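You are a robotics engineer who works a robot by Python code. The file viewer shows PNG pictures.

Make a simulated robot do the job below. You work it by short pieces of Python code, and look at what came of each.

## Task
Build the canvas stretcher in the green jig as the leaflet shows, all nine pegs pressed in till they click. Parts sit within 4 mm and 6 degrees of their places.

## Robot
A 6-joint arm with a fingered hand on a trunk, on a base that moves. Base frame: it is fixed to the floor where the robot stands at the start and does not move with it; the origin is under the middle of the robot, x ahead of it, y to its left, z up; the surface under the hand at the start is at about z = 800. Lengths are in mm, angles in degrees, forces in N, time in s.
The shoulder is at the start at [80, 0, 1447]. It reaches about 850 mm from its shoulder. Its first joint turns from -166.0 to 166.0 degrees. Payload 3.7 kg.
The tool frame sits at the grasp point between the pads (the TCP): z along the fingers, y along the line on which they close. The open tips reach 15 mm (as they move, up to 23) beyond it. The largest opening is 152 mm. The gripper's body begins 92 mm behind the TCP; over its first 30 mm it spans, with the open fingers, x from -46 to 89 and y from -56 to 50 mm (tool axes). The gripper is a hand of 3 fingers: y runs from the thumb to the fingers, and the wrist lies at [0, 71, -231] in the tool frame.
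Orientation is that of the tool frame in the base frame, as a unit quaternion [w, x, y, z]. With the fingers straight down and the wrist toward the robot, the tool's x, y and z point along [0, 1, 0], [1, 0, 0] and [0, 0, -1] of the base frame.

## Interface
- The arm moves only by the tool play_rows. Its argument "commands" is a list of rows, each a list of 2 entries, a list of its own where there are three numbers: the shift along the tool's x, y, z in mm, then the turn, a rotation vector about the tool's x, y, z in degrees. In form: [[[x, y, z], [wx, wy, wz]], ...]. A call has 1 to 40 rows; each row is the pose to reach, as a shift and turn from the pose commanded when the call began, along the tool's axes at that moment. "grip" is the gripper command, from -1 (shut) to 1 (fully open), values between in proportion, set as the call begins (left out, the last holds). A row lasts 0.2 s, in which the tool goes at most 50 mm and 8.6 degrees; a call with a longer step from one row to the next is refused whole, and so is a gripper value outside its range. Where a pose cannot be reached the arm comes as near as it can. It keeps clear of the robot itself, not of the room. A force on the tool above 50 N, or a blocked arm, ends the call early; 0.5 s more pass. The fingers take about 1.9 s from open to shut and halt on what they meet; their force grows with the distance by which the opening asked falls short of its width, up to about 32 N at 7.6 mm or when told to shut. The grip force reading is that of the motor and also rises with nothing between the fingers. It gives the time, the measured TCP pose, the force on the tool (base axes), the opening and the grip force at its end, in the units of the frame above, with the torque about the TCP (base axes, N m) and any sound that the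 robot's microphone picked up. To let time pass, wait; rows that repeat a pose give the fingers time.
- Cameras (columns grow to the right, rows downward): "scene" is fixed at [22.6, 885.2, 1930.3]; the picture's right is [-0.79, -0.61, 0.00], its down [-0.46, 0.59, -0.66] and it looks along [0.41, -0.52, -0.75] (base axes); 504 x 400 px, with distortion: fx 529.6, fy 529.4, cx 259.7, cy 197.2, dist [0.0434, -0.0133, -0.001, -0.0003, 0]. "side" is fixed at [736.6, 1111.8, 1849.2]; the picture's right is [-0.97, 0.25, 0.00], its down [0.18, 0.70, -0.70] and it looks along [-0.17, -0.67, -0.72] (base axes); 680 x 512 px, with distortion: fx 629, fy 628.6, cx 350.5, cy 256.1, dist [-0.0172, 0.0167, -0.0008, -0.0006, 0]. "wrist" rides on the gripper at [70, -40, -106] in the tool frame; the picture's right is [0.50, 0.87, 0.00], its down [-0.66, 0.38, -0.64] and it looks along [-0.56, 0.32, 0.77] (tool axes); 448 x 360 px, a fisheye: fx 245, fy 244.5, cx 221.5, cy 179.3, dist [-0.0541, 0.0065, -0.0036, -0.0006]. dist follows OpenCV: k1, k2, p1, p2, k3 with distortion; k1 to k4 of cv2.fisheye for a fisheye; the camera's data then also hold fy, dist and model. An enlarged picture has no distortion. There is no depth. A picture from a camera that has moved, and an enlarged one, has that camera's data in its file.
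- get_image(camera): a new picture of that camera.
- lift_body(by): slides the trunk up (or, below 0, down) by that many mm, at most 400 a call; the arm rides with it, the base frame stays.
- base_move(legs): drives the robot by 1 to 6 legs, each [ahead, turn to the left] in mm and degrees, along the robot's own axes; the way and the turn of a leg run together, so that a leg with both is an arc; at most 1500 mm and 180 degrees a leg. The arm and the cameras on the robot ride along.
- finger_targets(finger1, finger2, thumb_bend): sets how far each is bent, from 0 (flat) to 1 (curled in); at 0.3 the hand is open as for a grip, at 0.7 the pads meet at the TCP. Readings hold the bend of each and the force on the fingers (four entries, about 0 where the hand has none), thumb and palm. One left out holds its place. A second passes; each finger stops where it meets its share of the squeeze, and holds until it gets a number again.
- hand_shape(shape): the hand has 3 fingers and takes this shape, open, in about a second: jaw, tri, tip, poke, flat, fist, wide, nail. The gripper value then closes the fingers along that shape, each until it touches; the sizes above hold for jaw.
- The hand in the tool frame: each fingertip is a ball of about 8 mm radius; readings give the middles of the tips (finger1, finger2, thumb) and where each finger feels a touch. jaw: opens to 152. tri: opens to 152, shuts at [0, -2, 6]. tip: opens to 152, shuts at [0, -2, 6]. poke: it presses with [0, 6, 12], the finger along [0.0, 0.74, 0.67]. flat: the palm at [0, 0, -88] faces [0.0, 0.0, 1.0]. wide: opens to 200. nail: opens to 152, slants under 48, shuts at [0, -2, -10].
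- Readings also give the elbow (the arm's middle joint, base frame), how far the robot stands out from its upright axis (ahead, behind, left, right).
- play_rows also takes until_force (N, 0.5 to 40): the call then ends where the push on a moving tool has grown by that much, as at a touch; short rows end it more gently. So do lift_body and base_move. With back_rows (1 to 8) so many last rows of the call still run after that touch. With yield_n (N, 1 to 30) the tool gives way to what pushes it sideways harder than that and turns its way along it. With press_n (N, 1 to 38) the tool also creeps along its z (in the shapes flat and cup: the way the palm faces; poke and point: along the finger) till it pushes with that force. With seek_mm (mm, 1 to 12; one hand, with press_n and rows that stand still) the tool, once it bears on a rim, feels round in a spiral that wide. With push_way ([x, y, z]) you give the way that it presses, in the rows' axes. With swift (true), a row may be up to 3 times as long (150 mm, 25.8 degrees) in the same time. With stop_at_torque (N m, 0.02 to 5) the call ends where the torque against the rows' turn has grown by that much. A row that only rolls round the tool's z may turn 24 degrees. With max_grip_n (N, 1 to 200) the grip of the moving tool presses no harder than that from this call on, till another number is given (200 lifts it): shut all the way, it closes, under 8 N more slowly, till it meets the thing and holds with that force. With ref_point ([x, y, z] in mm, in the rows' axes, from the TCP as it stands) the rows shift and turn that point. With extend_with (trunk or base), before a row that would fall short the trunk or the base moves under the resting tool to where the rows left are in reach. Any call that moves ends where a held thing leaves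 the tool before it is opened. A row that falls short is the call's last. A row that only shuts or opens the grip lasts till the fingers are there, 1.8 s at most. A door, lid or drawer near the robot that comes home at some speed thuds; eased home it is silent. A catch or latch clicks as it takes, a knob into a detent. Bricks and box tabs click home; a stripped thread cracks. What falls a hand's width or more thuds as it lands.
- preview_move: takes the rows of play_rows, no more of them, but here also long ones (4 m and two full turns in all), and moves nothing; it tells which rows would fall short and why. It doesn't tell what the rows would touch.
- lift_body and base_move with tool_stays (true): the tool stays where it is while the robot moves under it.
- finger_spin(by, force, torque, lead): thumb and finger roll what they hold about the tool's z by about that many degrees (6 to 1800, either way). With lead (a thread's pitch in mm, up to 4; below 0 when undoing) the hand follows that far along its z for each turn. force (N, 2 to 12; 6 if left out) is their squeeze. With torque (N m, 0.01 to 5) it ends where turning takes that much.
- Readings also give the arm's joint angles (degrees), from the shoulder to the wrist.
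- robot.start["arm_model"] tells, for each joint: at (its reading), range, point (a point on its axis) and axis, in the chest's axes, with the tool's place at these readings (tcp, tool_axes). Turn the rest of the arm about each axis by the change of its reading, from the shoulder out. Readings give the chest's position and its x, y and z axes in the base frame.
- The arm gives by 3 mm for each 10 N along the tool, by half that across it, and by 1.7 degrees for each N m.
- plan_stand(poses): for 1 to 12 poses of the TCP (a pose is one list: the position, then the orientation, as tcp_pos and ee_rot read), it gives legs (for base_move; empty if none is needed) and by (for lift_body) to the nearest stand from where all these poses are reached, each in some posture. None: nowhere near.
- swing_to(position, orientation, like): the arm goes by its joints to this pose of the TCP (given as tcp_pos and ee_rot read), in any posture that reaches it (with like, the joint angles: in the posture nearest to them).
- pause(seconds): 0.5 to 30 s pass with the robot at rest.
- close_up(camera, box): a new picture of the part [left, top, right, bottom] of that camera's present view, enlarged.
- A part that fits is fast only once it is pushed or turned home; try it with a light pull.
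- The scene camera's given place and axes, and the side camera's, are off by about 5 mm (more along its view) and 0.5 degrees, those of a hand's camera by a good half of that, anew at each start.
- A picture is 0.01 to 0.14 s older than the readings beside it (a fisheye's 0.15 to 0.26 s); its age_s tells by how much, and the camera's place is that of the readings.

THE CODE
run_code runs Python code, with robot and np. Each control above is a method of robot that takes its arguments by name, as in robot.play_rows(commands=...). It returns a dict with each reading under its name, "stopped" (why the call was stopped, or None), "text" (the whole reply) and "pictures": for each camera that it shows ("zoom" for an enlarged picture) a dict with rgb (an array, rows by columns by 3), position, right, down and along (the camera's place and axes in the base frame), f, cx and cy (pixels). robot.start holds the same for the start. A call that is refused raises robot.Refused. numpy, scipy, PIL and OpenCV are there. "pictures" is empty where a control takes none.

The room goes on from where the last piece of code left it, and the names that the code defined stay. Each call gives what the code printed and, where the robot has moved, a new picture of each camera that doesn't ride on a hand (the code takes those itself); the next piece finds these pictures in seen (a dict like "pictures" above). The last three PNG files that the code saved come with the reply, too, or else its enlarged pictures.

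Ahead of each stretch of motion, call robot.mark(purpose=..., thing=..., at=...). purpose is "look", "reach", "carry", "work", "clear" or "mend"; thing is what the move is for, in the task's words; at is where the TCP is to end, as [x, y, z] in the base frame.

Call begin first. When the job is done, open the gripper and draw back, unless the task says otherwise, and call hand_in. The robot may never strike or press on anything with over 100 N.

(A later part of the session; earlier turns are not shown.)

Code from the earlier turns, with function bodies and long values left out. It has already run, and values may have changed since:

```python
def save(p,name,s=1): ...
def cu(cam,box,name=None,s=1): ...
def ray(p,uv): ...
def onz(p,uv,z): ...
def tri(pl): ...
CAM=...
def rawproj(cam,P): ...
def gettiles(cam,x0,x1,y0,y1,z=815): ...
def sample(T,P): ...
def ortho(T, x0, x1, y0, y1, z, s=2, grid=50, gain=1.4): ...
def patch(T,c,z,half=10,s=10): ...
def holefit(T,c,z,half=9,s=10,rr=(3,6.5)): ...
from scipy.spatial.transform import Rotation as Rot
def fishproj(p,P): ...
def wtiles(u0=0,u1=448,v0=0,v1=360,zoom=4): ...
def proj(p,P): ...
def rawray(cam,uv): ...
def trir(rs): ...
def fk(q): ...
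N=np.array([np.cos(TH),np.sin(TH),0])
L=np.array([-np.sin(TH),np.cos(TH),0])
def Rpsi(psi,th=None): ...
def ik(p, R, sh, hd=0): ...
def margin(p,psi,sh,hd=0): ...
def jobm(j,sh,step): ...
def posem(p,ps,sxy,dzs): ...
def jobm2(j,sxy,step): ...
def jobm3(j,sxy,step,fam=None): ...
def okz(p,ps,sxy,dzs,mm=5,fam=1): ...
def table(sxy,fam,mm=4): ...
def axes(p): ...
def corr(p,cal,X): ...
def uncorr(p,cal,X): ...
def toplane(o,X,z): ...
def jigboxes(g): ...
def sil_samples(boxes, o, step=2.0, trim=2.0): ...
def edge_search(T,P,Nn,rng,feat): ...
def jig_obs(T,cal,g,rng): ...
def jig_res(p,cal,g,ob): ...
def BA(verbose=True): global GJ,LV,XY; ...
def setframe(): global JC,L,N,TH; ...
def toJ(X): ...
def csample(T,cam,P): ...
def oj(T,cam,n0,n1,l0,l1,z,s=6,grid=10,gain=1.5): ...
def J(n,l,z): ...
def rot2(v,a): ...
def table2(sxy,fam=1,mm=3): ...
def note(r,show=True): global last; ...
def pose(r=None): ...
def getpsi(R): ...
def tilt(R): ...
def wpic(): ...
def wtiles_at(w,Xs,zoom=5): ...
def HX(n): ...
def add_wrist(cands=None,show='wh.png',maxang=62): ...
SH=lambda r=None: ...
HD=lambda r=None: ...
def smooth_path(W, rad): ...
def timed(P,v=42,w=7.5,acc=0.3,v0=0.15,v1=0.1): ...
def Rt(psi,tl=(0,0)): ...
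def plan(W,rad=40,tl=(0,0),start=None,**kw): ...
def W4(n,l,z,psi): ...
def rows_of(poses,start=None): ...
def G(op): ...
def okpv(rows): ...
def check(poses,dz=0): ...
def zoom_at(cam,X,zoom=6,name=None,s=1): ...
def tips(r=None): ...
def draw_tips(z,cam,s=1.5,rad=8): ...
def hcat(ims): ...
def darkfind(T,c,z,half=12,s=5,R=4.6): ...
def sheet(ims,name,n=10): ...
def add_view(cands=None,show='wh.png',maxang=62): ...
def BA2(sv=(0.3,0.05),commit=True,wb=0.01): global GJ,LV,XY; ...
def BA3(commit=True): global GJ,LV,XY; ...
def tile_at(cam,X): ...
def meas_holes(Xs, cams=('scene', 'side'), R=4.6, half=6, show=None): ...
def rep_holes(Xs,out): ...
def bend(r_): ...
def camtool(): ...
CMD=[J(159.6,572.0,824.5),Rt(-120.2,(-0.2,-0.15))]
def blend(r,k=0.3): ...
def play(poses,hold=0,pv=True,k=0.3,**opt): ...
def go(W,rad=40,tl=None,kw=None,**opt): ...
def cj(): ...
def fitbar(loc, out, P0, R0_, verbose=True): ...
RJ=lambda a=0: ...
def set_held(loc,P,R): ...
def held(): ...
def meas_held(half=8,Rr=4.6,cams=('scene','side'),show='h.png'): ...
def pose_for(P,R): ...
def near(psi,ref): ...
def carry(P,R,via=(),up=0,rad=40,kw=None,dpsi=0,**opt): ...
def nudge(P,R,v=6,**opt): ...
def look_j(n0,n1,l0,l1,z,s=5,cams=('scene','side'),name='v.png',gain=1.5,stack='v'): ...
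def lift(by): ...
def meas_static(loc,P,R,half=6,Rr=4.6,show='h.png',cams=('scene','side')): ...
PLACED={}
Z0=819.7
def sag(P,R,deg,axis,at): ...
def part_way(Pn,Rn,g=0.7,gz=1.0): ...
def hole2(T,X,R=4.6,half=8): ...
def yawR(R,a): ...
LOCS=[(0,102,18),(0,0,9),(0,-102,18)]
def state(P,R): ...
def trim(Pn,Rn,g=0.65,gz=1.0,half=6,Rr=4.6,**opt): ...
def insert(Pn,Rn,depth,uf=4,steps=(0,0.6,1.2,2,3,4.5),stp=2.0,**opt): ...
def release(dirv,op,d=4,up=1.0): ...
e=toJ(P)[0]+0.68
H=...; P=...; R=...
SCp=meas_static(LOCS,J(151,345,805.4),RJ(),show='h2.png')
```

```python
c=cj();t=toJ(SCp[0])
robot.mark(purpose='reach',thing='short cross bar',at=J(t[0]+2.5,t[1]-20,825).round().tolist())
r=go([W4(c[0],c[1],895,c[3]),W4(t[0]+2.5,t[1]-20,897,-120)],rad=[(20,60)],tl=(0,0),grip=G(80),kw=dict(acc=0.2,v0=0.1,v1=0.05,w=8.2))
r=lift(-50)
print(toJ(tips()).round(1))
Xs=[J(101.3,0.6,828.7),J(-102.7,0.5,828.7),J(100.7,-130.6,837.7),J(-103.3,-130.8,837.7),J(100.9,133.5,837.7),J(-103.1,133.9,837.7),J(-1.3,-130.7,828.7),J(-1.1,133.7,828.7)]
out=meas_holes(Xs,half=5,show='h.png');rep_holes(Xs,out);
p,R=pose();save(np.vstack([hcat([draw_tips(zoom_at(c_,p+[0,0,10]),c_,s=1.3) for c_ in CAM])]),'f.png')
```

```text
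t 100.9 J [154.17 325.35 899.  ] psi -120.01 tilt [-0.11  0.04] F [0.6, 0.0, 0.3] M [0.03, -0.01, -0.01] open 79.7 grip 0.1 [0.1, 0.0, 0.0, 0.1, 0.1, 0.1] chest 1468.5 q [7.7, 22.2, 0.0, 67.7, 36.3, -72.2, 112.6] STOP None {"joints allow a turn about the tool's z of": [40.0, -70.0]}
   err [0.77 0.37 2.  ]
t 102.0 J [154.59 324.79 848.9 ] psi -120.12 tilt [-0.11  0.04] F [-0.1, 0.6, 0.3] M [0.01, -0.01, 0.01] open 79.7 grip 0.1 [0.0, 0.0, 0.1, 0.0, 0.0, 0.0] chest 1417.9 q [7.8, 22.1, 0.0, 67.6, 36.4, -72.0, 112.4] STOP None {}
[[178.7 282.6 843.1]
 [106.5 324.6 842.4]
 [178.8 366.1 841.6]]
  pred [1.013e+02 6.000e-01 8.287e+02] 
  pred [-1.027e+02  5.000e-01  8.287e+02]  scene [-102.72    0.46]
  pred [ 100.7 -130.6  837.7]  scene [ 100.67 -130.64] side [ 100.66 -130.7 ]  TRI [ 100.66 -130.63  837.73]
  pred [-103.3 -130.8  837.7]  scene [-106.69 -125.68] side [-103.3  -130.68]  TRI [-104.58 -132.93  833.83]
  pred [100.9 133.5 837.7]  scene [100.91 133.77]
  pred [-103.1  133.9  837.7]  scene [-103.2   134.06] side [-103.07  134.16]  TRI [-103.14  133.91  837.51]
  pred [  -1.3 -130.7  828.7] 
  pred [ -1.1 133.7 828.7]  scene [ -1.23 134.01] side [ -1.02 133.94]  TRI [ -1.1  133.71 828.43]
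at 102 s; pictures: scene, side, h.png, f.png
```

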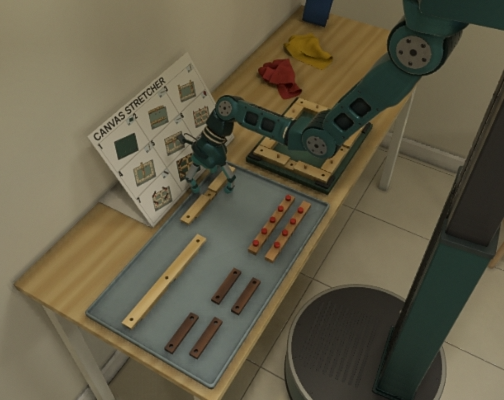

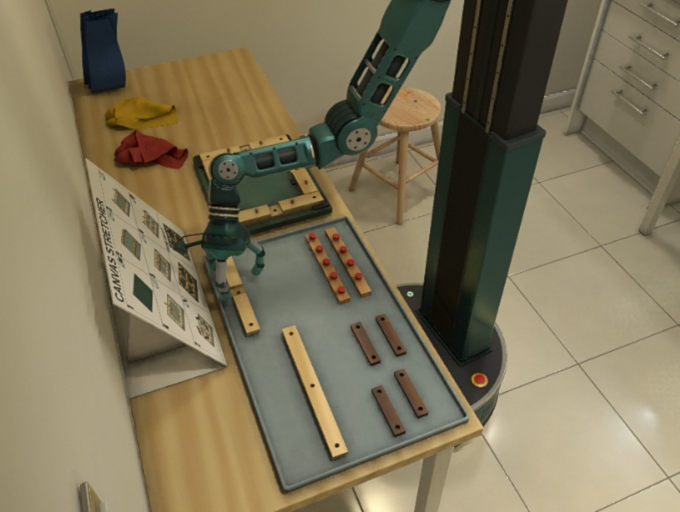

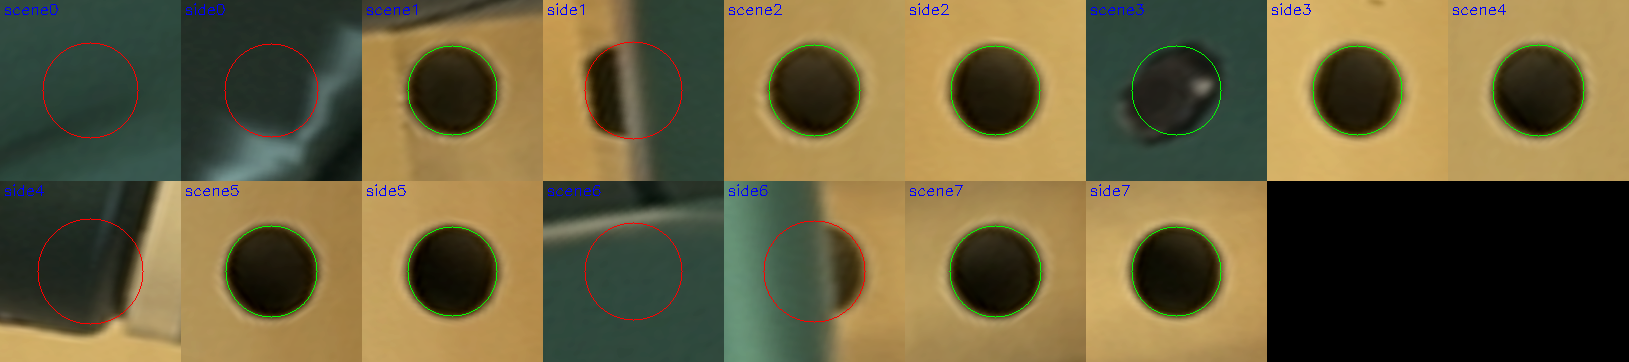

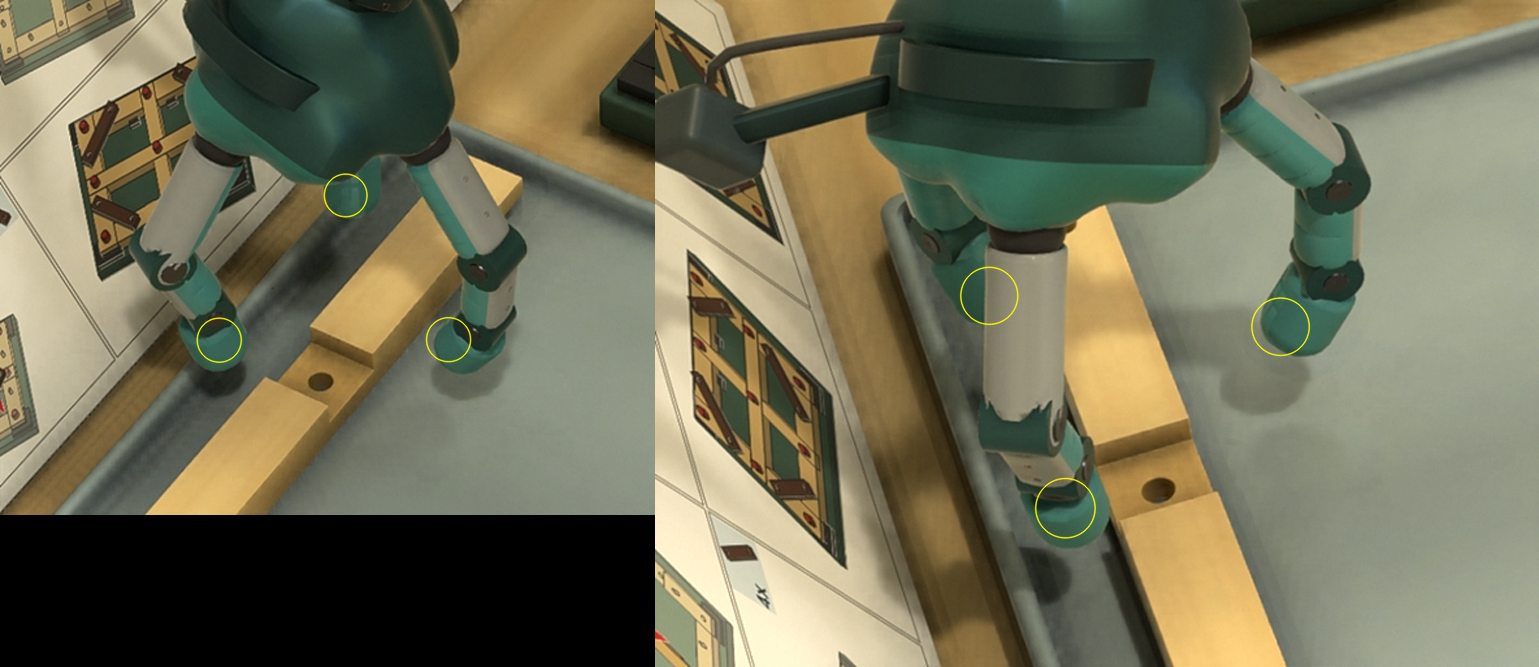

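```python
r=go([W4(t[0]+2.8,t[1]-20,838,-120),W4(t[0]+2.8,t[1]-20,825.0,-120)],rad=6,tl=(0,0),grip=G(72),kw=dict(v=10,acc=0.5));print(toJ(tips()).round(1))
r=note(robot.finger_targets(finger2=0.70));print(r['fingertips'],toJ(tips()).round(1));blend(r,0.2)
P,R,H=meas_static(LOCS,SCp[0]+3*N,RJ());set_held(LOCS,P,R)
```

```text
t 103.2 J [153.96 325.28 825.3 ] psi -120.12 tilt [ 0.03 -0.25] F [-0.8, 0.5, 0.1] M [0.01, 0.02, 0.01] open 71.6 grip 0.1 [0.1, 0.0, 0.0, 0.0, 0.1, 0.0] chest 1418.0 q [7.8, 22.6, 0.0, 61.6, 37.9, -67.4, 108.8] STOP None {"joints allow a turn about the tool's z of": [40.0, -50.0]}
   err [0.25 0.29 0.3 ]
[[176.9 286.8 819. ]
 [108.4 325.4 818.5]
 [176.3 364.2 819.2]]
t 104.5 J [153.86 325.29 825.8 ] psi -120.12 tilt [ 0.14 -0.29] F [-0.7, 0.6, 0.9] M [0.0, 0.04, 0.0] open 63.8 grip 7.8 [3.9, 8.2, 0.1, 0.0, 3.8, 0.0] chest 1418.0 q [7.8, 22.6, 0.0, 61.7, 37.9, -67.5, 108.8] STOP None {'mean force': [-0.08, -0.01, 0.18], 'touch': [[34.1, 25.6, 6.2], [-9.6, 5.8, 10.1], [-4.6, -41.6, 7.6]]}
[[39.6, 23.0, 6.0], [-15.1, 9.4, 10.3], [-0.5, -44.8, 6.8]] [[176.6 285.5 819.8]
 [136.1 324.8 815.4]
 [175.9 364.3 819.2]]
  bar holes [[153.15, 446.97, 823.5], [153.33, 344.99, 814.3], [153.51, 242.97, 823.1]] rms 0.01 [['scene', 'side'], ['scene', 'side'], []]
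at 104 s; pictures: scene, side, h.png
```

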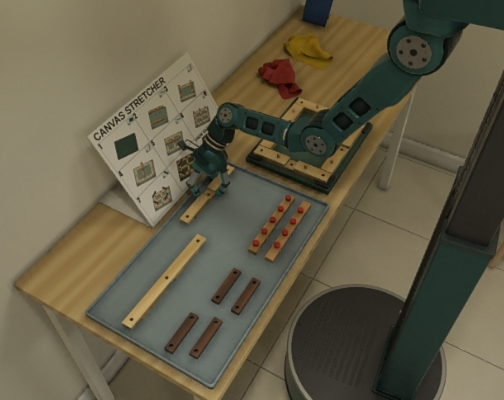

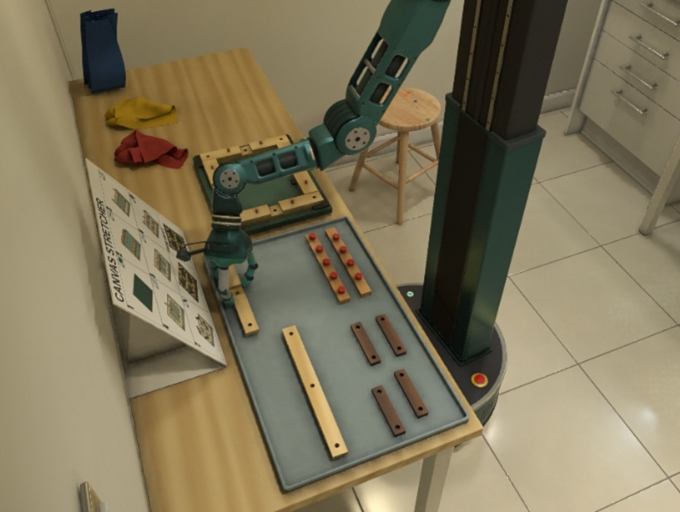

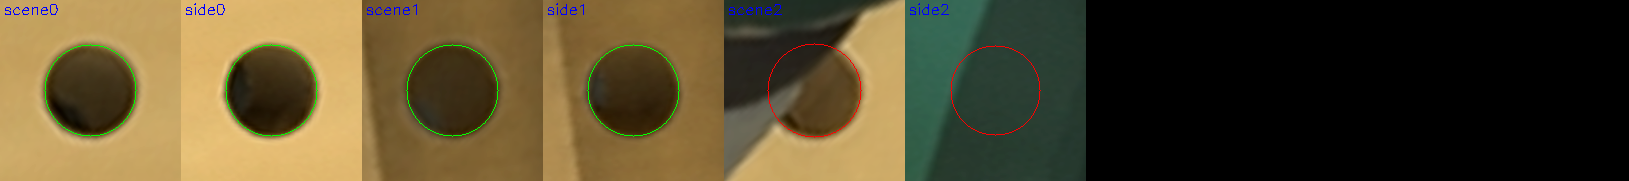

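```python
P,R=held();set_held(LOCS,*sag(P,R,-0.25,N,CMD[0]-[0,0,6]))
c=cj();TG=J(-0.68,0.57,Z0);p,Rq=pose_for(TG,RJ(-89.95))
robot.mark(purpose='carry',thing='short cross bar',at=p.round().tolist())
r=carry(TG+[0,0,15.5],RJ(-89.95),via=[W4(c[0],c[1],897,c[3])],up=40,dpsi=-90,rad=[(25,35),(35,20)],kw=dict(v=36,acc=0.16,v0=0.1,v1=0.04),hold=1);print(r['fingertips'])
P,R,H=meas_held(half=10)
```

```text
t 109.0 J [-20.05  -1.5  856.9 ] psi 149.71 tilt [ 0.1  -0.21] F [0.1, -0.1, 2.2] M [-0.01, 0.08, 0.04] open 64.5 grip 7.6 [4.1, 7.9, 0.1, 0.0, 3.8, 0.0] chest 1418.0 q [53.6, 4.8, 0.0, 93.9, 12.7, -60.6, 160.5] STOP None {'touch': [[35.0, 26.3, 6.8], [-9.7, 5.6, 9.0], [-4.9, -41.9, 6.5]], "joints allow a turn about the tool's z of": [0.0, -110.0]}
   err [ 0.51 -1.62  1.73]
[[40.2, 23.0, 5.7], [-14.5, 7.9, 9.2], [0.1, -44.7, 6.5]]
  bar holes [[100.66, -5.01, 846.58], [-1.64, -4.57, 842.06], [-103.14, -4.17, 855.53]] rms 0.17 [['scene', 'side'], ['side'], ['scene', 'side']]
at 109 s; pictures: scene, side, h.png
```

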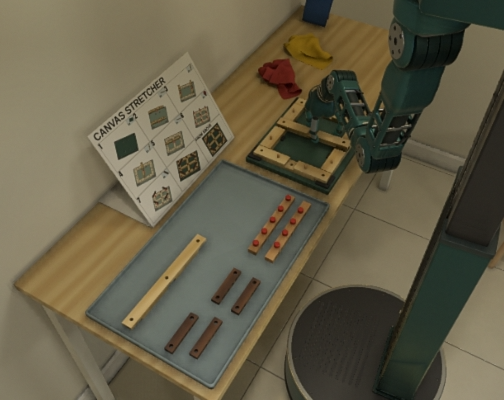

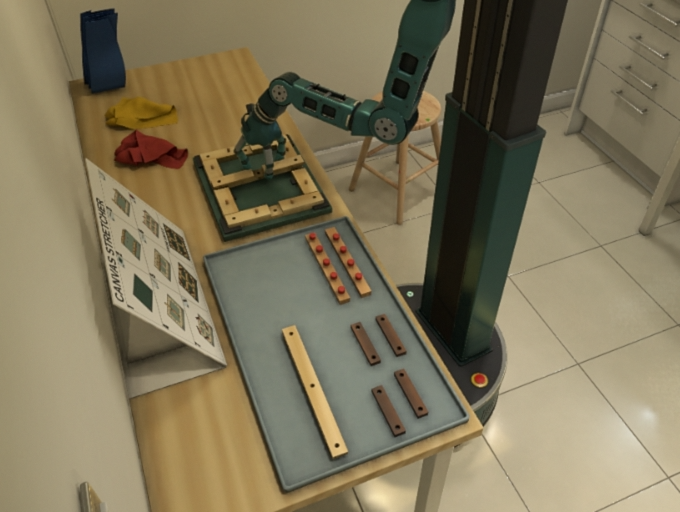

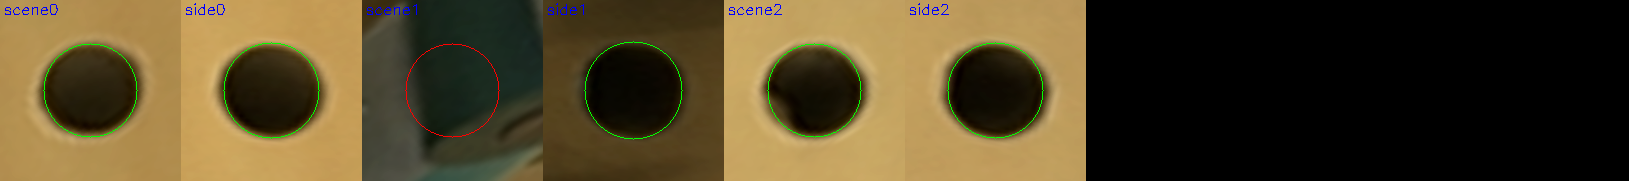

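```python
p0,R0c=CMD
poses=[(p0+N*a+L*b+np.array([0,0,d]),R0c) for a,b,d in ((0,0,2.5),(0.2,1,4.5),(0.6,3,5),(0.9,4.5,5))]
r=play(poses,k=0,pv=False,hold=1);print(r['fingertips'])
P,R,H=meas_held(half=10)
def edges_at(cam,P,R,a,w,z,t=None):
    # top-face edges of a bar at station a (along its local l); returns rays
    X=[P+R@np.array([s*w/2,a,z]) for s in(1,-1)];t=t or tile_at(cam,(X[0]+X[1])/2);return t,X
look_j(-135,135,-35,35,P[2]+18,s=5,stack='h')
```

```text
t 110.2 J [-18.07   4.08 860.7 ] psi 149.71 tilt [ 0.15 -0.31] F [-0.3, -0.4, -0.5] M [0.0, -0.01, 0.02] open 64.5 grip 7.5 [3.9, 7.8, 0.0, 0.0, 3.9, 0.1] chest 1418.0 q [52.9, 4.3, 0.0, 95.5, 12.2, -61.4, 161.5] STOP None {'touch': [[35.0, 25.4, 7.1], [-10.2, 5.9, 8.9], [-5.4, -41.6, 6.9]], "joints allow a turn about the tool's z of": [0.0, -100.0]}
   err [ 1.44 -0.06  0.01]
[[40.2, 23.0, 5.7], [-14.5, 7.9, 9.2], [0.1, -44.7, 6.5]]
  bar holes [[101.07, -0.04, 850.85], [-1.19, 0.44, 845.63], [-102.79, 0.91, 858.39]] rms 0.19 [['scene', 'side'], ['side'], ['scene', 'side']]
at 110 s; pictures: scene, side, h.png, v.png
```

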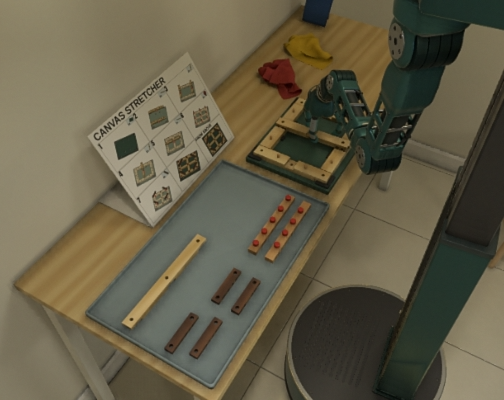

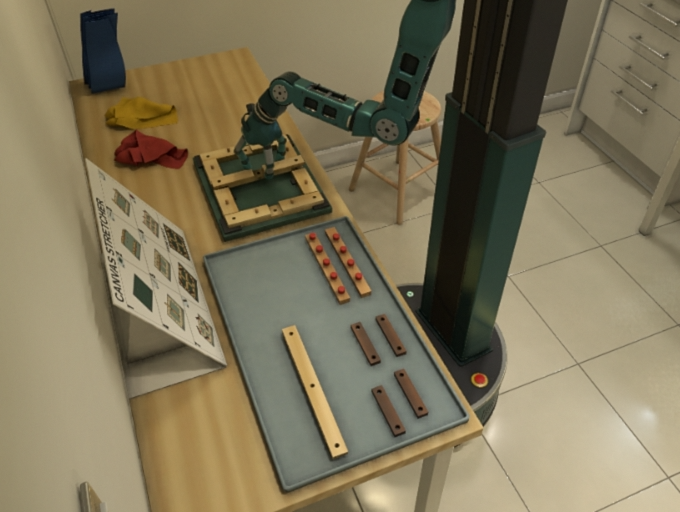

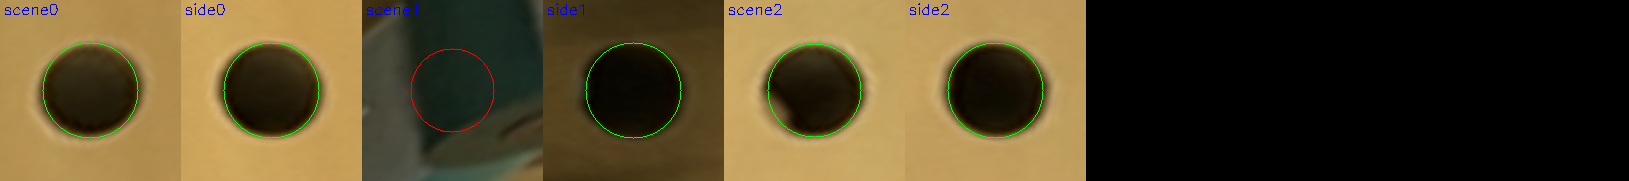

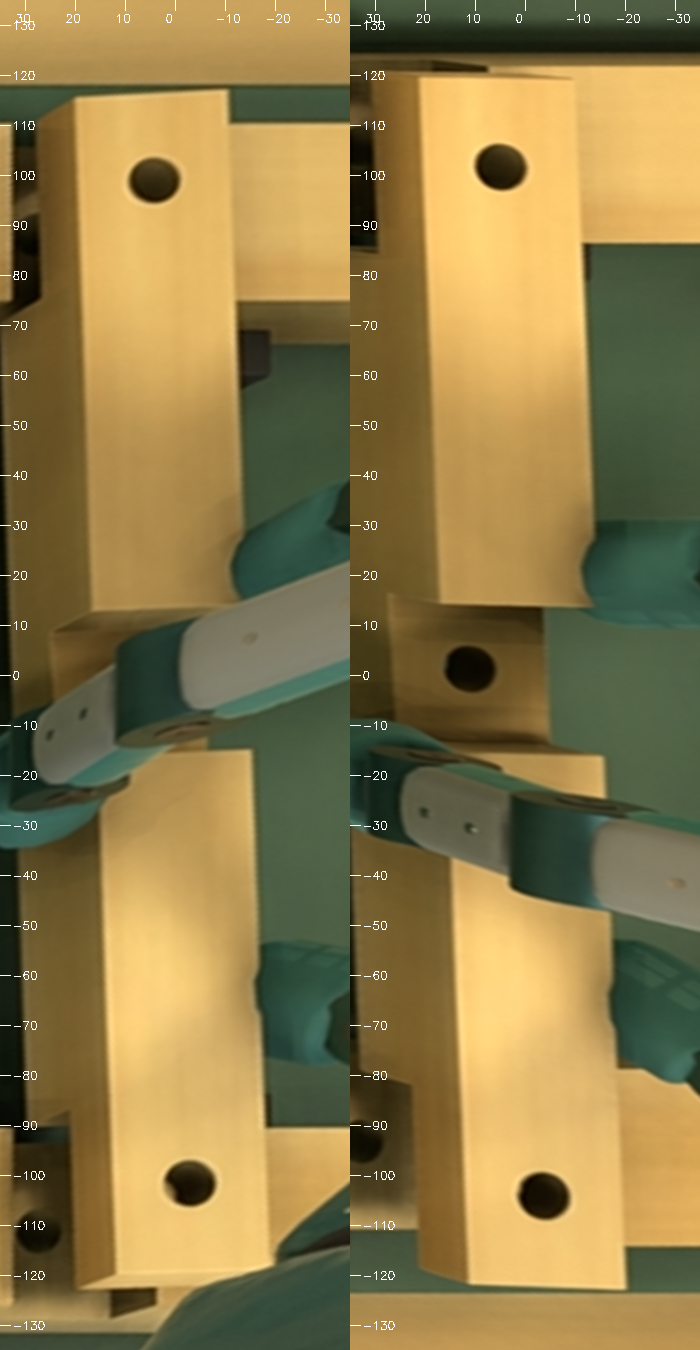

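```python
P,R=held();Q=Rot.from_rotvec(np.radians(-5.1)*N).as_matrix();top=P+R@[0,0,18];R=Q@R;P=top-R@[0,0,18];set_held(LOCS,P,R)
P,R,H=meas_held(half=6)
Rn=Rot.from_rotvec(np.radians(-1.0)*N).as_matrix()@RJ(-89.95)
Pn=J(-0.68,0.57,Z0+14+13.5)-Rn@[0,0,13.5]
print(check([pose_for(Pn,Rn),pose_for(Pn-[0,0,14],Rn)]))
r=carry(Pn,Rn,kw=dict(v=2.5,acc=0.5,v0=0.3,v1=0.2),k=0,hold=1)
P,R,H=meas_held(half=6)
```

```text
bar holes [[100.99, 0.06, 850.72], [-1.27, -0.45, 845.49], [-102.87, 0.61, 858.18]] rms 0.06 [['scene', 'side'], ['side'], ['scene', 'side']]
[12.8, 13.9]
t 111.1 J [-19.73   5.92 856.3 ] psi 149.78 tilt [ 4.03 -2.25] F [0.1, 0.2, -0.5] M [0.02, 0.02, 0.01] open 64.5 grip 7.4 [3.8, 7.8, 0.0, 0.1, 3.9, 0.0] chest 1418.0 q [55.9, 5.2, 0.0, 93.5, 17.9, -62.3, 159.1] STOP None {'touch': [[34.9, 26.3, 7.5], [-9.3, 5.8, 8.7], [-5.3, -42.2, 7.1]], "joints allow a turn about the tool's z of": [10.0, -100.0]}
   err [-0.26  1.94 -1.21]
  bar holes [[100.95, 0.81, 851.72], [-1.05, 0.92, 842.78], [-103.05, 1.34, 851.83]] rms 0.05 [['scene', 'side'], ['side'], ['scene', 'side']]
at 111 s; pictures: scene, side, h.png
```

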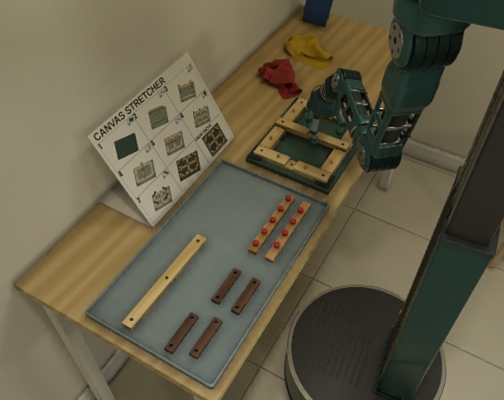

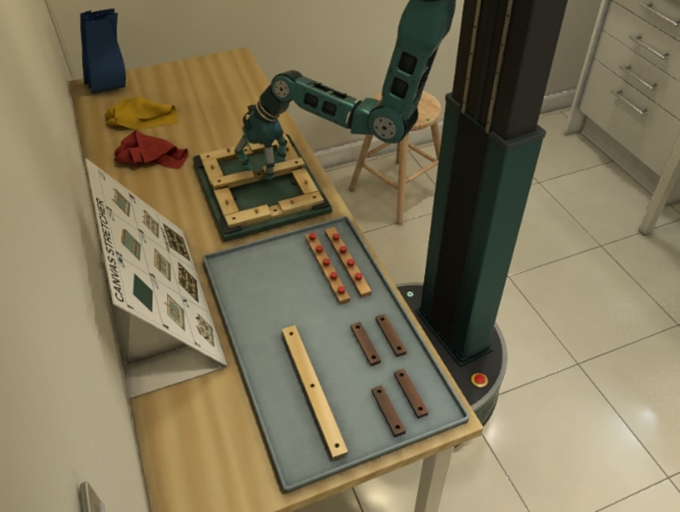

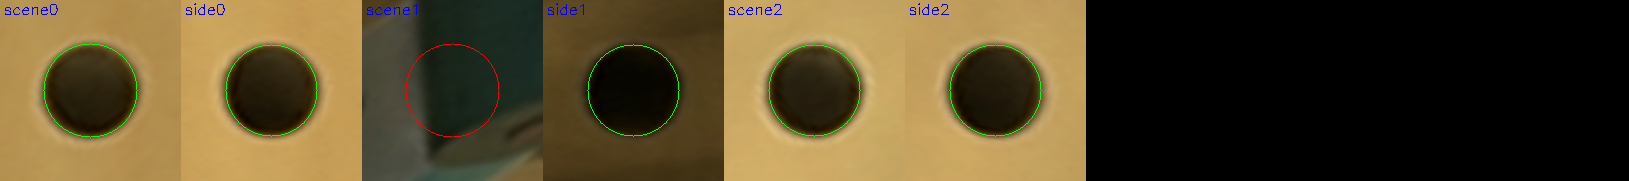

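```python
Pn=J(-0.68,0.57,Z0+10.8+13.5)-Rn@[0,0,13.5]
P,R,H=trim(Pn,Rn,g=0.7)
E=toJ(H)[[0,2],:2]-np.array([[101.32,0.75],[-102.68,0.56]]);print(E.round(2))
if abs(E).max()<0.55:
    r=insert(np.r_[P[:2],Z0],R,0.5,uf=3.5)
    P,R,H=meas_held()
```

```text
t 111.9 J [-20.04   2.94 854.  ] psi 150.35 tilt [ 3.94 -2.28] F [0.3, 0.8, -0.2] M [-0.01, 0.0, 0.03] open 64.5 grip 7.3 [3.8, 7.8, 0.0, 0.0, 4.0, 0.1] chest 1418.0 q [55.9, 5.4, 0.0, 92.6, 18.3, -61.9, 158.3] STOP None {'touch': [[34.7, 26.5, 7.2], [-9.4, 6.2, 9.4], [-5.7, -41.8, 6.9]], "joints allow a turn about the tool's z of": [10.0, -110.0]}
   err [-0.82 -0.7  -0.22]
  bar holes [[101.9, 2.13, 848.39], [-0.11, 1.4, 839.59], [-102.09, 0.99, 848.79]] rms 0.05 [['scene', 'side'], ['side'], ['scene', 'side']]
  asked [ 0.27 -0.3  -3.28  0.14] got [ 0.93  0.48 -3.18  0.47] left [-0.55 -0.91 -0.09 -0.27] dq [ 0.07  0.09  0.   -0.83  0.27  0.66 -0.48]
[[0.58 1.38]
 [0.59 0.43]]
at 112 s; pictures: scene, side, h.png
```

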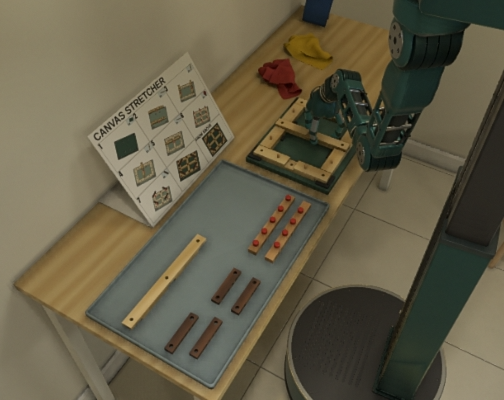

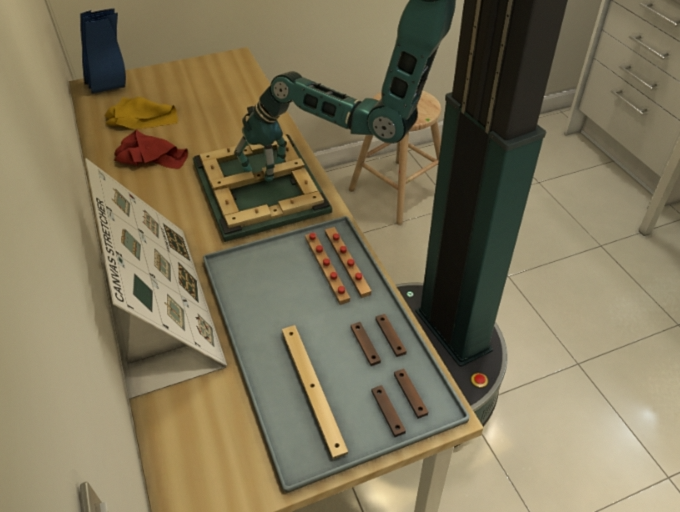

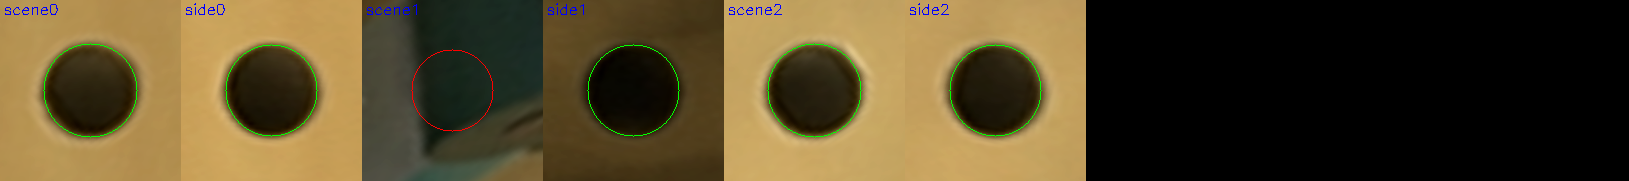

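```python
Pa,Ra=part_way(Pn,Rn,0.85)
r=insert(np.r_[Pa[:2],Z0],Ra,0.5,uf=3.0)
P,R,H=meas_held()
```

```text
t 113.9 J [-19.08   1.9  850.9 ] psi 149.78 tilt [ 4.08 -2.35] F [-0.2, 0.5, -0.8] M [-0.01, -0.01, -0.01] open 64.5 grip 8.4 [3.9, 8.0, 0.0, 0.0, 4.1, 0.0] chest 1417.9 q [56.1, 5.5, 0.0, 91.7, 18.2, -61.0, 158.4] STOP stopped in row 7: the force on the tool changed by as much as was asked; the commanded pose now lies on the row's line, as far along as the tool got {'touch': [[35.4, 26.3, 6.5], [-9.8, 6.5, 9.0], [-5.1, -41.6, 7.0]], "joints allow a turn about the tool's z of": [10.0, -110.0], 'stopped in row 7': "the force on the tool changed by as much as was asked; the commanded pose now lies on the row's line, as far along as the tool got"}
  bar holes [[101.44, -1.04, 845.65], [-0.57, -0.9, 836.72], [-102.56, -0.47, 845.78]] rms 0.07 [['scene', 'side'], ['side'], ['scene', 'side']]
at 114 s; pictures: scene, side, h.png
```

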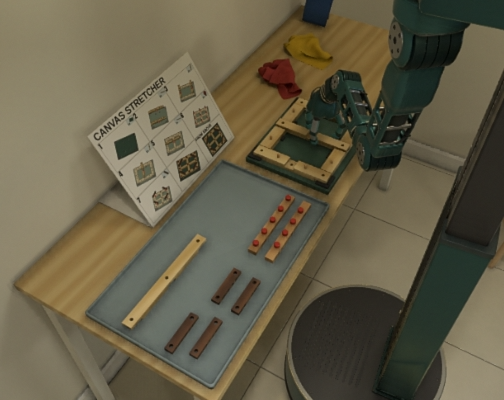

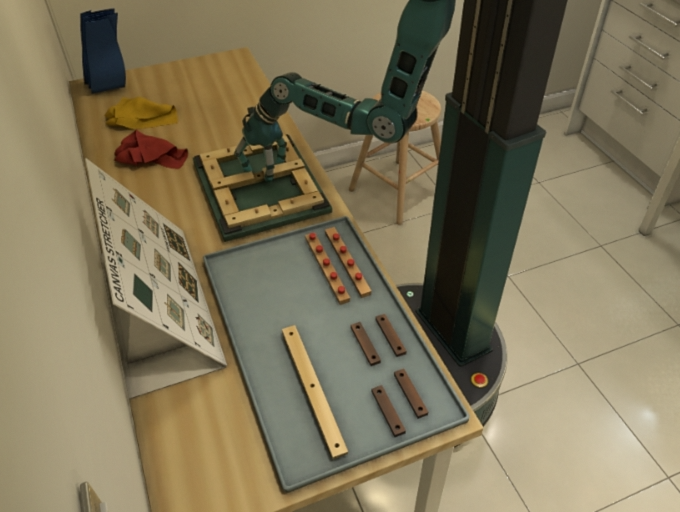

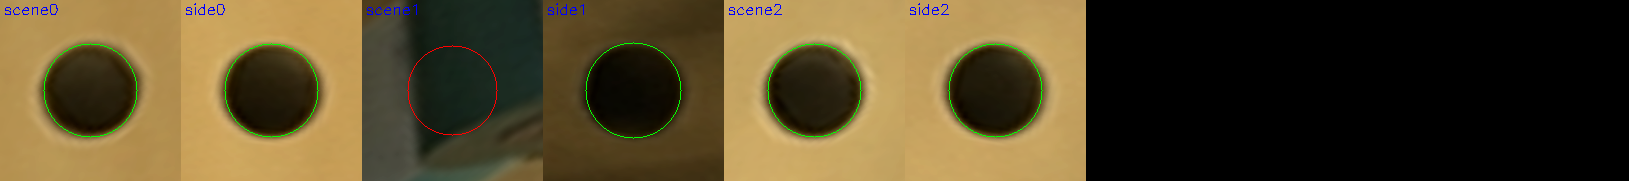

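```python
p0,R0c=CMD
poses=[(p0+L*b-np.array([0,0,d]),yawR(R0c,0.05)) for b,d in ((0.8,0),(1.5,0.2),(2.0,0.5),(2.0,1.5),(1.8,3),(1.7,4.5),(1.7,6),(1.7,7.3),(1.7,8.3))]
r=play(poses,k=0,pv=False,until_force=5)
P,R,H=meas_held()
```

```text
t 115.9 J [-20.84   4.46 843.9 ] psi 149.87 tilt [ 4.03 -2.24] F [0.4, -1.1, 0.5] M [0.0, 0.0, 0.02] open 64.6 grip 7.8 [4.0, 7.9, 0.0, 0.0, 4.2, 0.0] chest 1418.0 q [55.9, 5.3, 0.0, 90.5, 18.4, -59.8, 158.0] STOP None {'touch': [[35.2, 26.2, 7.1], [-9.8, 6.4, 9.0], [-4.9, -41.9, 6.2]], "joints allow a turn about the tool's z of": [10.0, -110.0]}
   err [-1.77  0.87  1.3 ]
  bar holes [[100.75, 1.59, 838.6], [-1.28, 1.53, 829.93], [-103.25, 1.76, 839.25]] rms 0.42 [['scene', 'side'], ['side'], ['scene', 'side']]
at 116 s; pictures: scene, side, h.png
```

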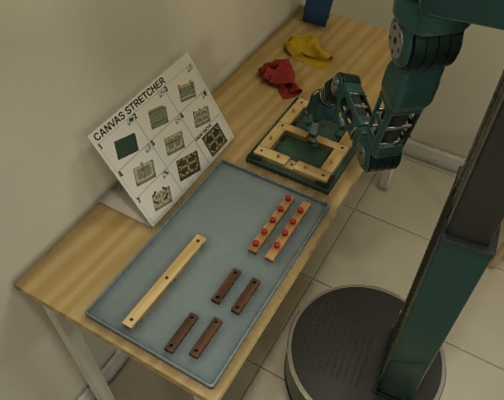

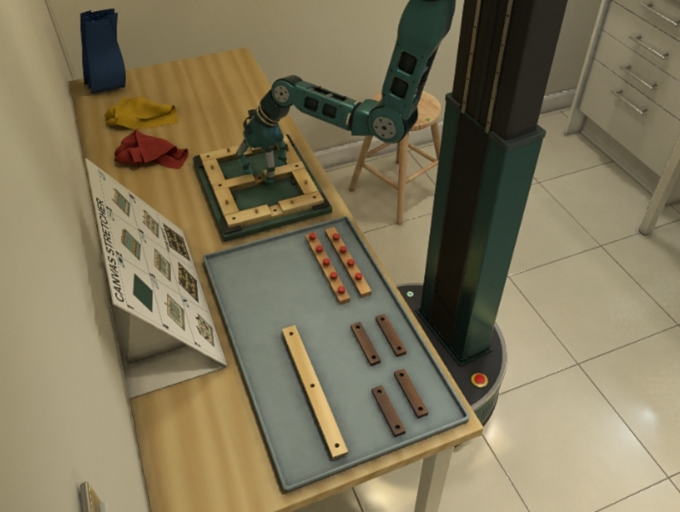

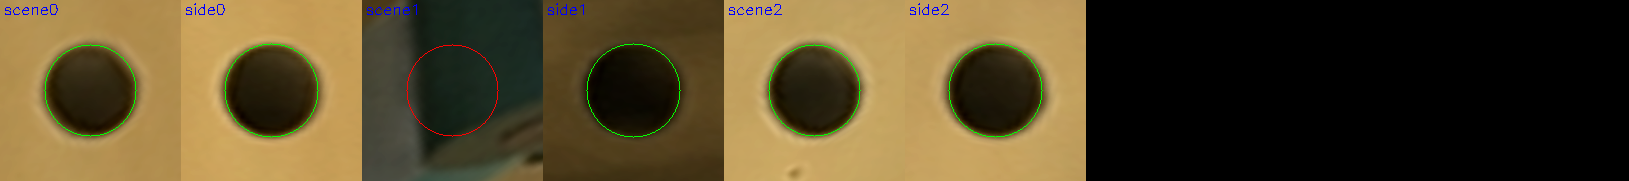

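```python
robot.mark(purpose='clear',thing='short cross bar',at=(CMD[0]-L*4+[0,0,50]).round().tolist())
release(-L,78,d=4.5)
PLACED['SC']=meas_static(LOCS,J(-1,1,Z0),RJ(-90));
LOCC=[(0,132,18),(0,0,18),(0,-132,18)]
LCp=meas_static(LOCC,J(84.4,633,805.4),RJ(-1.0),show='h2.png')
```

```text
t 118.0 J [-2.108e+01 -1.500e-01  8.449e+02] psi 149.78 tilt [ 4.03 -2.25] F [-1.6, 0.0, 0.2] M [0.01, -0.02, 0.01] open 78.0 grip 0.1 [0.0, 0.0, 0.0, 0.0, 0.1, 0.1] chest 1418.0 q [56.5, 5.7, 0.0, 90.0, 18.7, -59.8, 157.5] STOP None {"joints allow a turn about the tool's z of": [10.0, -120.0]}
   err [-2.    0.75  1.3 ]
[[-62.3 -23.2 836. ]
 [-20.3  47.6 842.6]
 [ 19.1 -23.  839.4]]
  bar holes [[100.92, 1.4, 837.62], [-1.07, 1.3, 828.56], [-103.08, 1.19, 837.5]] rms 0.05 [['scene', 'side'], ['side'], ['scene', 'side']]
  bar holes [[86.7, 765.04, 823.6], [84.43, 633.06, 823.59], [82.16, 501.08, 823.58]] rms 0.03 [['scene', 'side'], ['scene', 'side'], ['scene', 'side']]
at 118 s; pictures: scene, side, h.png, h2.png
```

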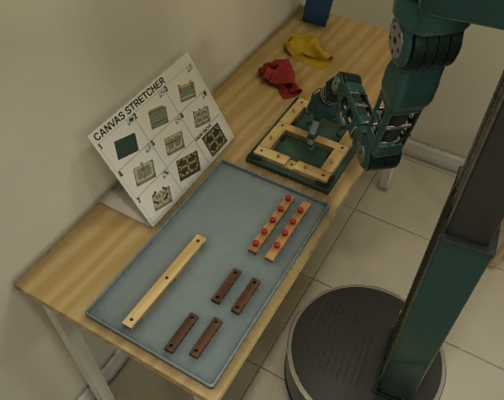

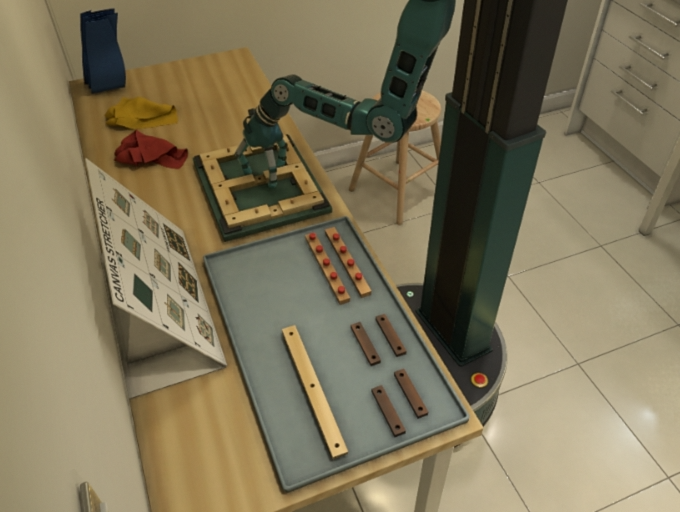

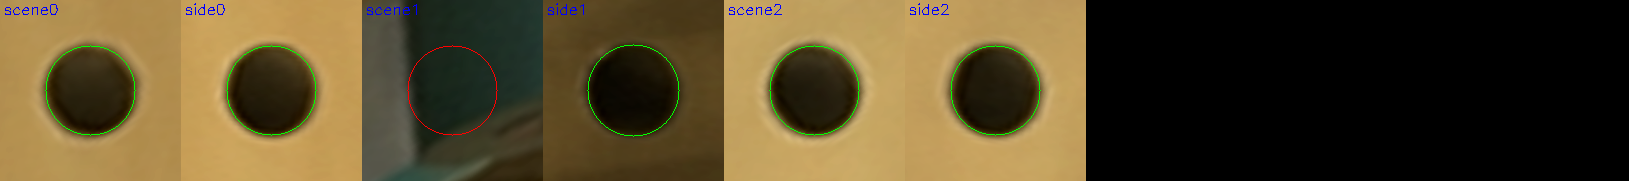

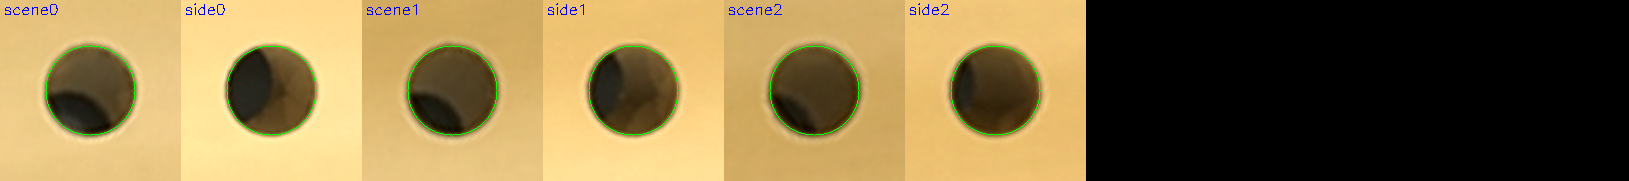

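```python
for dz in (0,-20,-40,-60):
    print(dz,check([(J(91,569,z_),Rt(-121)) for z_ in (825,895)]+[(J(5,-63,z_),Rt(-120,(0.8,4))) for z_ in (840,865,895)]+[(J(n_,l_,895),Rt(-120,(0.5,2))) for n_,l_ in((48,250),(20,50))],dz))
```

```text
0 [23.0, 20.6, 1.7, 8.7, 8.2, 19.7, 5.8]
-20 [25.0, 19.2, 7.3, 10.4, 4.3, 16.4, 2.7]
-40 [23.0, 17.9, 11.5, 6.2, 0.7, 13.1, -0.4]
-60 [21.3, 16.7, 7.2, 2.4, -2.6, 9.9, -3.3]
at 118 s; pictures: none, as the robot has not moved
```

```python
c=cj();c[3]=near(c[3],-210)
robot.mark(purpose='reach',thing='long cross bar',at=J(91.3,569,825).round().tolist())
r=go([W4(c[0],c[1],885,c[3]),W4(91.3,569,880,-121),W4(91.3,569,866,-121)],rad=[(15,50),(60,13)],tl=(0,0),kw=dict(acc=0.2,v0=0.1,v1=0.05,w=8.2))
r=lift(-20)
print(toJ(tips()).round(1))
Xs=[J(100.9,1.4,837.7),J(-103.1,1.2,837.7),J(100.7,-130.6,837.7),J(-103.3,-130.8,837.7),J(100.9,133.5,837.7),J(-103.1,133.9,837.7),J(-1.3,-130.7,828.7),J(-1.1,1.3,828.7),J(-1.1,133.7,828.7)]
out=meas_holes(Xs,half=4,show='h.png');rep_holes(Xs,out);
```

```text
t 122.3 J [ 87.8  570.83 866.1 ] psi -121.04 tilt [-0.15 -0.07] F [0.6, -0.7, -0.2] M [0.0, 0.0, 0.02] open 77.9 grip 0.1 [0.1, 0.1, 0.1, 0.0, 0.1, 0.0] chest 1418.0 q [-27.3, 22.4, 0.0, 70.8, 18.9, -57.6, 149.4] STOP None {"joints allow a turn about the tool's z of": [10.0, -80.0]}
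   err [-3.5   1.83  0.1 ]
t 123.2 J [ 88.17 570.57 845.5 ] psi -121.04 tilt [-0.22 -0.29] F [-0.9, -0.6, -0.7] M [-0.02, 0.0, 0.01] open 77.9 grip 0.1 [0.0, 0.0, 0.0, 0.0, 0.1, 0.0] chest 1399.5 q [-27.3, 22.5, 0.0, 70.8, 18.9, -57.5, 149.5] STOP None {}
[[111.2 528.7 840.2]
 [ 40.7 571.8 839.6]
 [112.  610.1 840.1]]
  pred [100.9   1.4 837.7]  scene [100.81   1.67] side [100.96   1.35]  TRI [100.93   1.4  837.59]
  pred [-103.1    1.2  837.7]  side [-103.03    1.45]
  pred [ 100.7 -130.6  837.7]  scene [ 100.68 -130.65] side [ 100.66 -130.7 ]  TRI [ 100.66 -130.62  837.74]
  pred [-103.3 -130.8  837.7]  side [-103.31 -130.67]
  pred [100.9 133.5 837.7]  scene [100.89 133.8 ] side [100.95 133.85]  TRI [100.94 133.73 837.61]
  pred [-103.1  133.9  837.7]  side [-103.06  134.17]
  pred [  -1.3 -130.7  828.7]  scene [  -1.3  -130.46] side [  -1.31 -130.53]  TRI [  -1.3  -130.46  828.73]
  pred [ -1.1   1.3 828.7]  scene [-1.2   1.42] side [-0.99  1.45]  TRI [ -1.07   1.09 828.4 ]
  pred [ -1.1 133.7 828.7]  side [ -0.99 133.98]
at 123 s; pictures: scene, side, h.png
```

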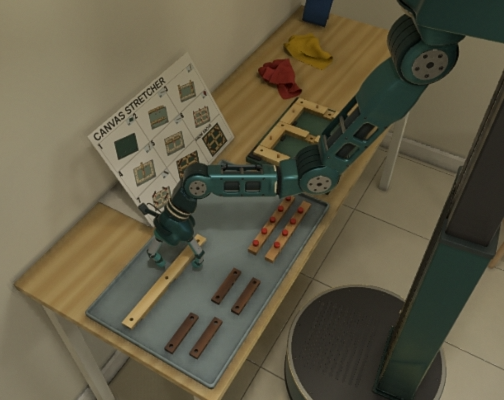

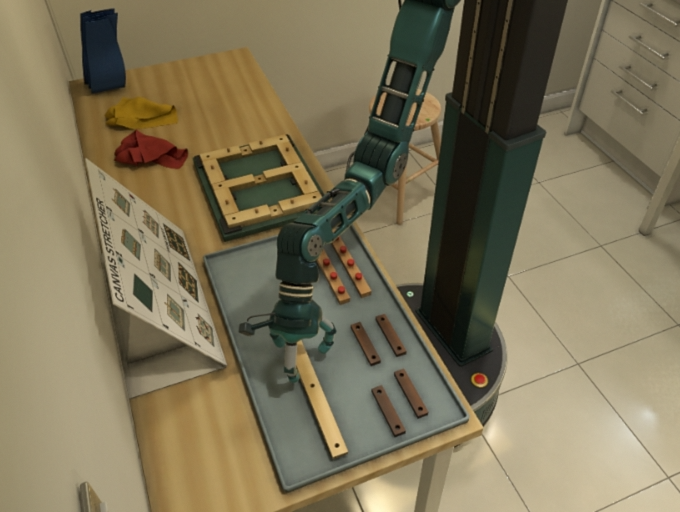

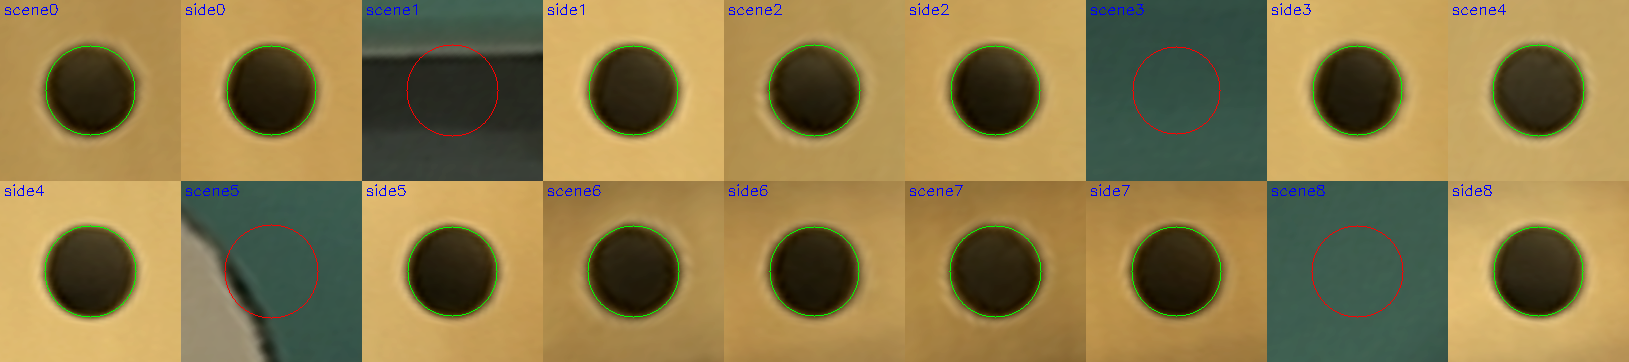

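```python
CMD[0]=J(88.3,570.5,846.2);CMD[1]=Rt(-121.04,(-0.15,-0.15))
r=go([W4(91.3,569,838,-121),W4(91.3,569,825.0,-121)],rad=4,tl=(0,0),grip=G(52),kw=dict(v=7,acc=0.5));print(toJ(tips()).round(1))
r=note(robot.finger_targets(finger2=0.672));print(r['fingertips'],toJ(tips()).round(1));blend(r,0.2)
P,R,H=meas_static(LOCC,LCp[0]+3*N,LCp[1]);set_held(LOCC,P,R)
```

```text
t 124.7 J [ 91.39 569.02 823.8 ] psi -120.93 tilt [0.18 0.18] F [-0.7, -0.3, 0.0] M [0.0, 0.01, 0.02] open 52.1 grip 0.0 [0.0, 0.1, 0.0, 0.0, 0.0, 0.0] chest 1399.5 q [-26.7, 23.2, 0.0, 64.7, 21.0, -52.8, 146.5] STOP None {"joints allow a turn about the tool's z of": [10.0, -70.0]}
   err [ 0.09  0.02 -1.2 ]
[[108.3 537.7 817.5]
 [ 56.5 569.3 818.5]
 [108.6 598.  817.7]]
t 125.8 J [ 91.14 568.65 824.6 ] psi -120.93 tilt [0.18 0.18] F [-0.1, 0.1, 2.0] M [-0.01, 0.01, 0.04] open 45.9 grip 8.2 [3.9, 8.3, 0.0, 0.0, 3.8, 0.0] chest 1399.5 q [-26.7, 23.2, 0.0, 64.8, 21.1, -52.9, 146.5] STOP None {'mean force': [-0.34, -0.25, 0.69], 'touch': [[24.9, 20.9, 5.6], [-14.5, 8.5, 9.9], [-5.3, -31.9, 7.3]]}
[[30.7, 17.3, 6.9], [-18.2, 11.3, 9.3], [-0.2, -35.5, 7.3]] [[108.6 538.1 817.5]
 [ 69.7 568.3 815.4]
 [109.2 599.2 817.3]]
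  bar holes [[89.21, 764.82, 823.57], [87.28, 632.83, 823.59], [85.34, 500.85, 823.6]] rms 0.03 [['scene', 'side'], ['scene', 'side'], ['scene']]
at 126 s; pictures: scene, side, h.png
```

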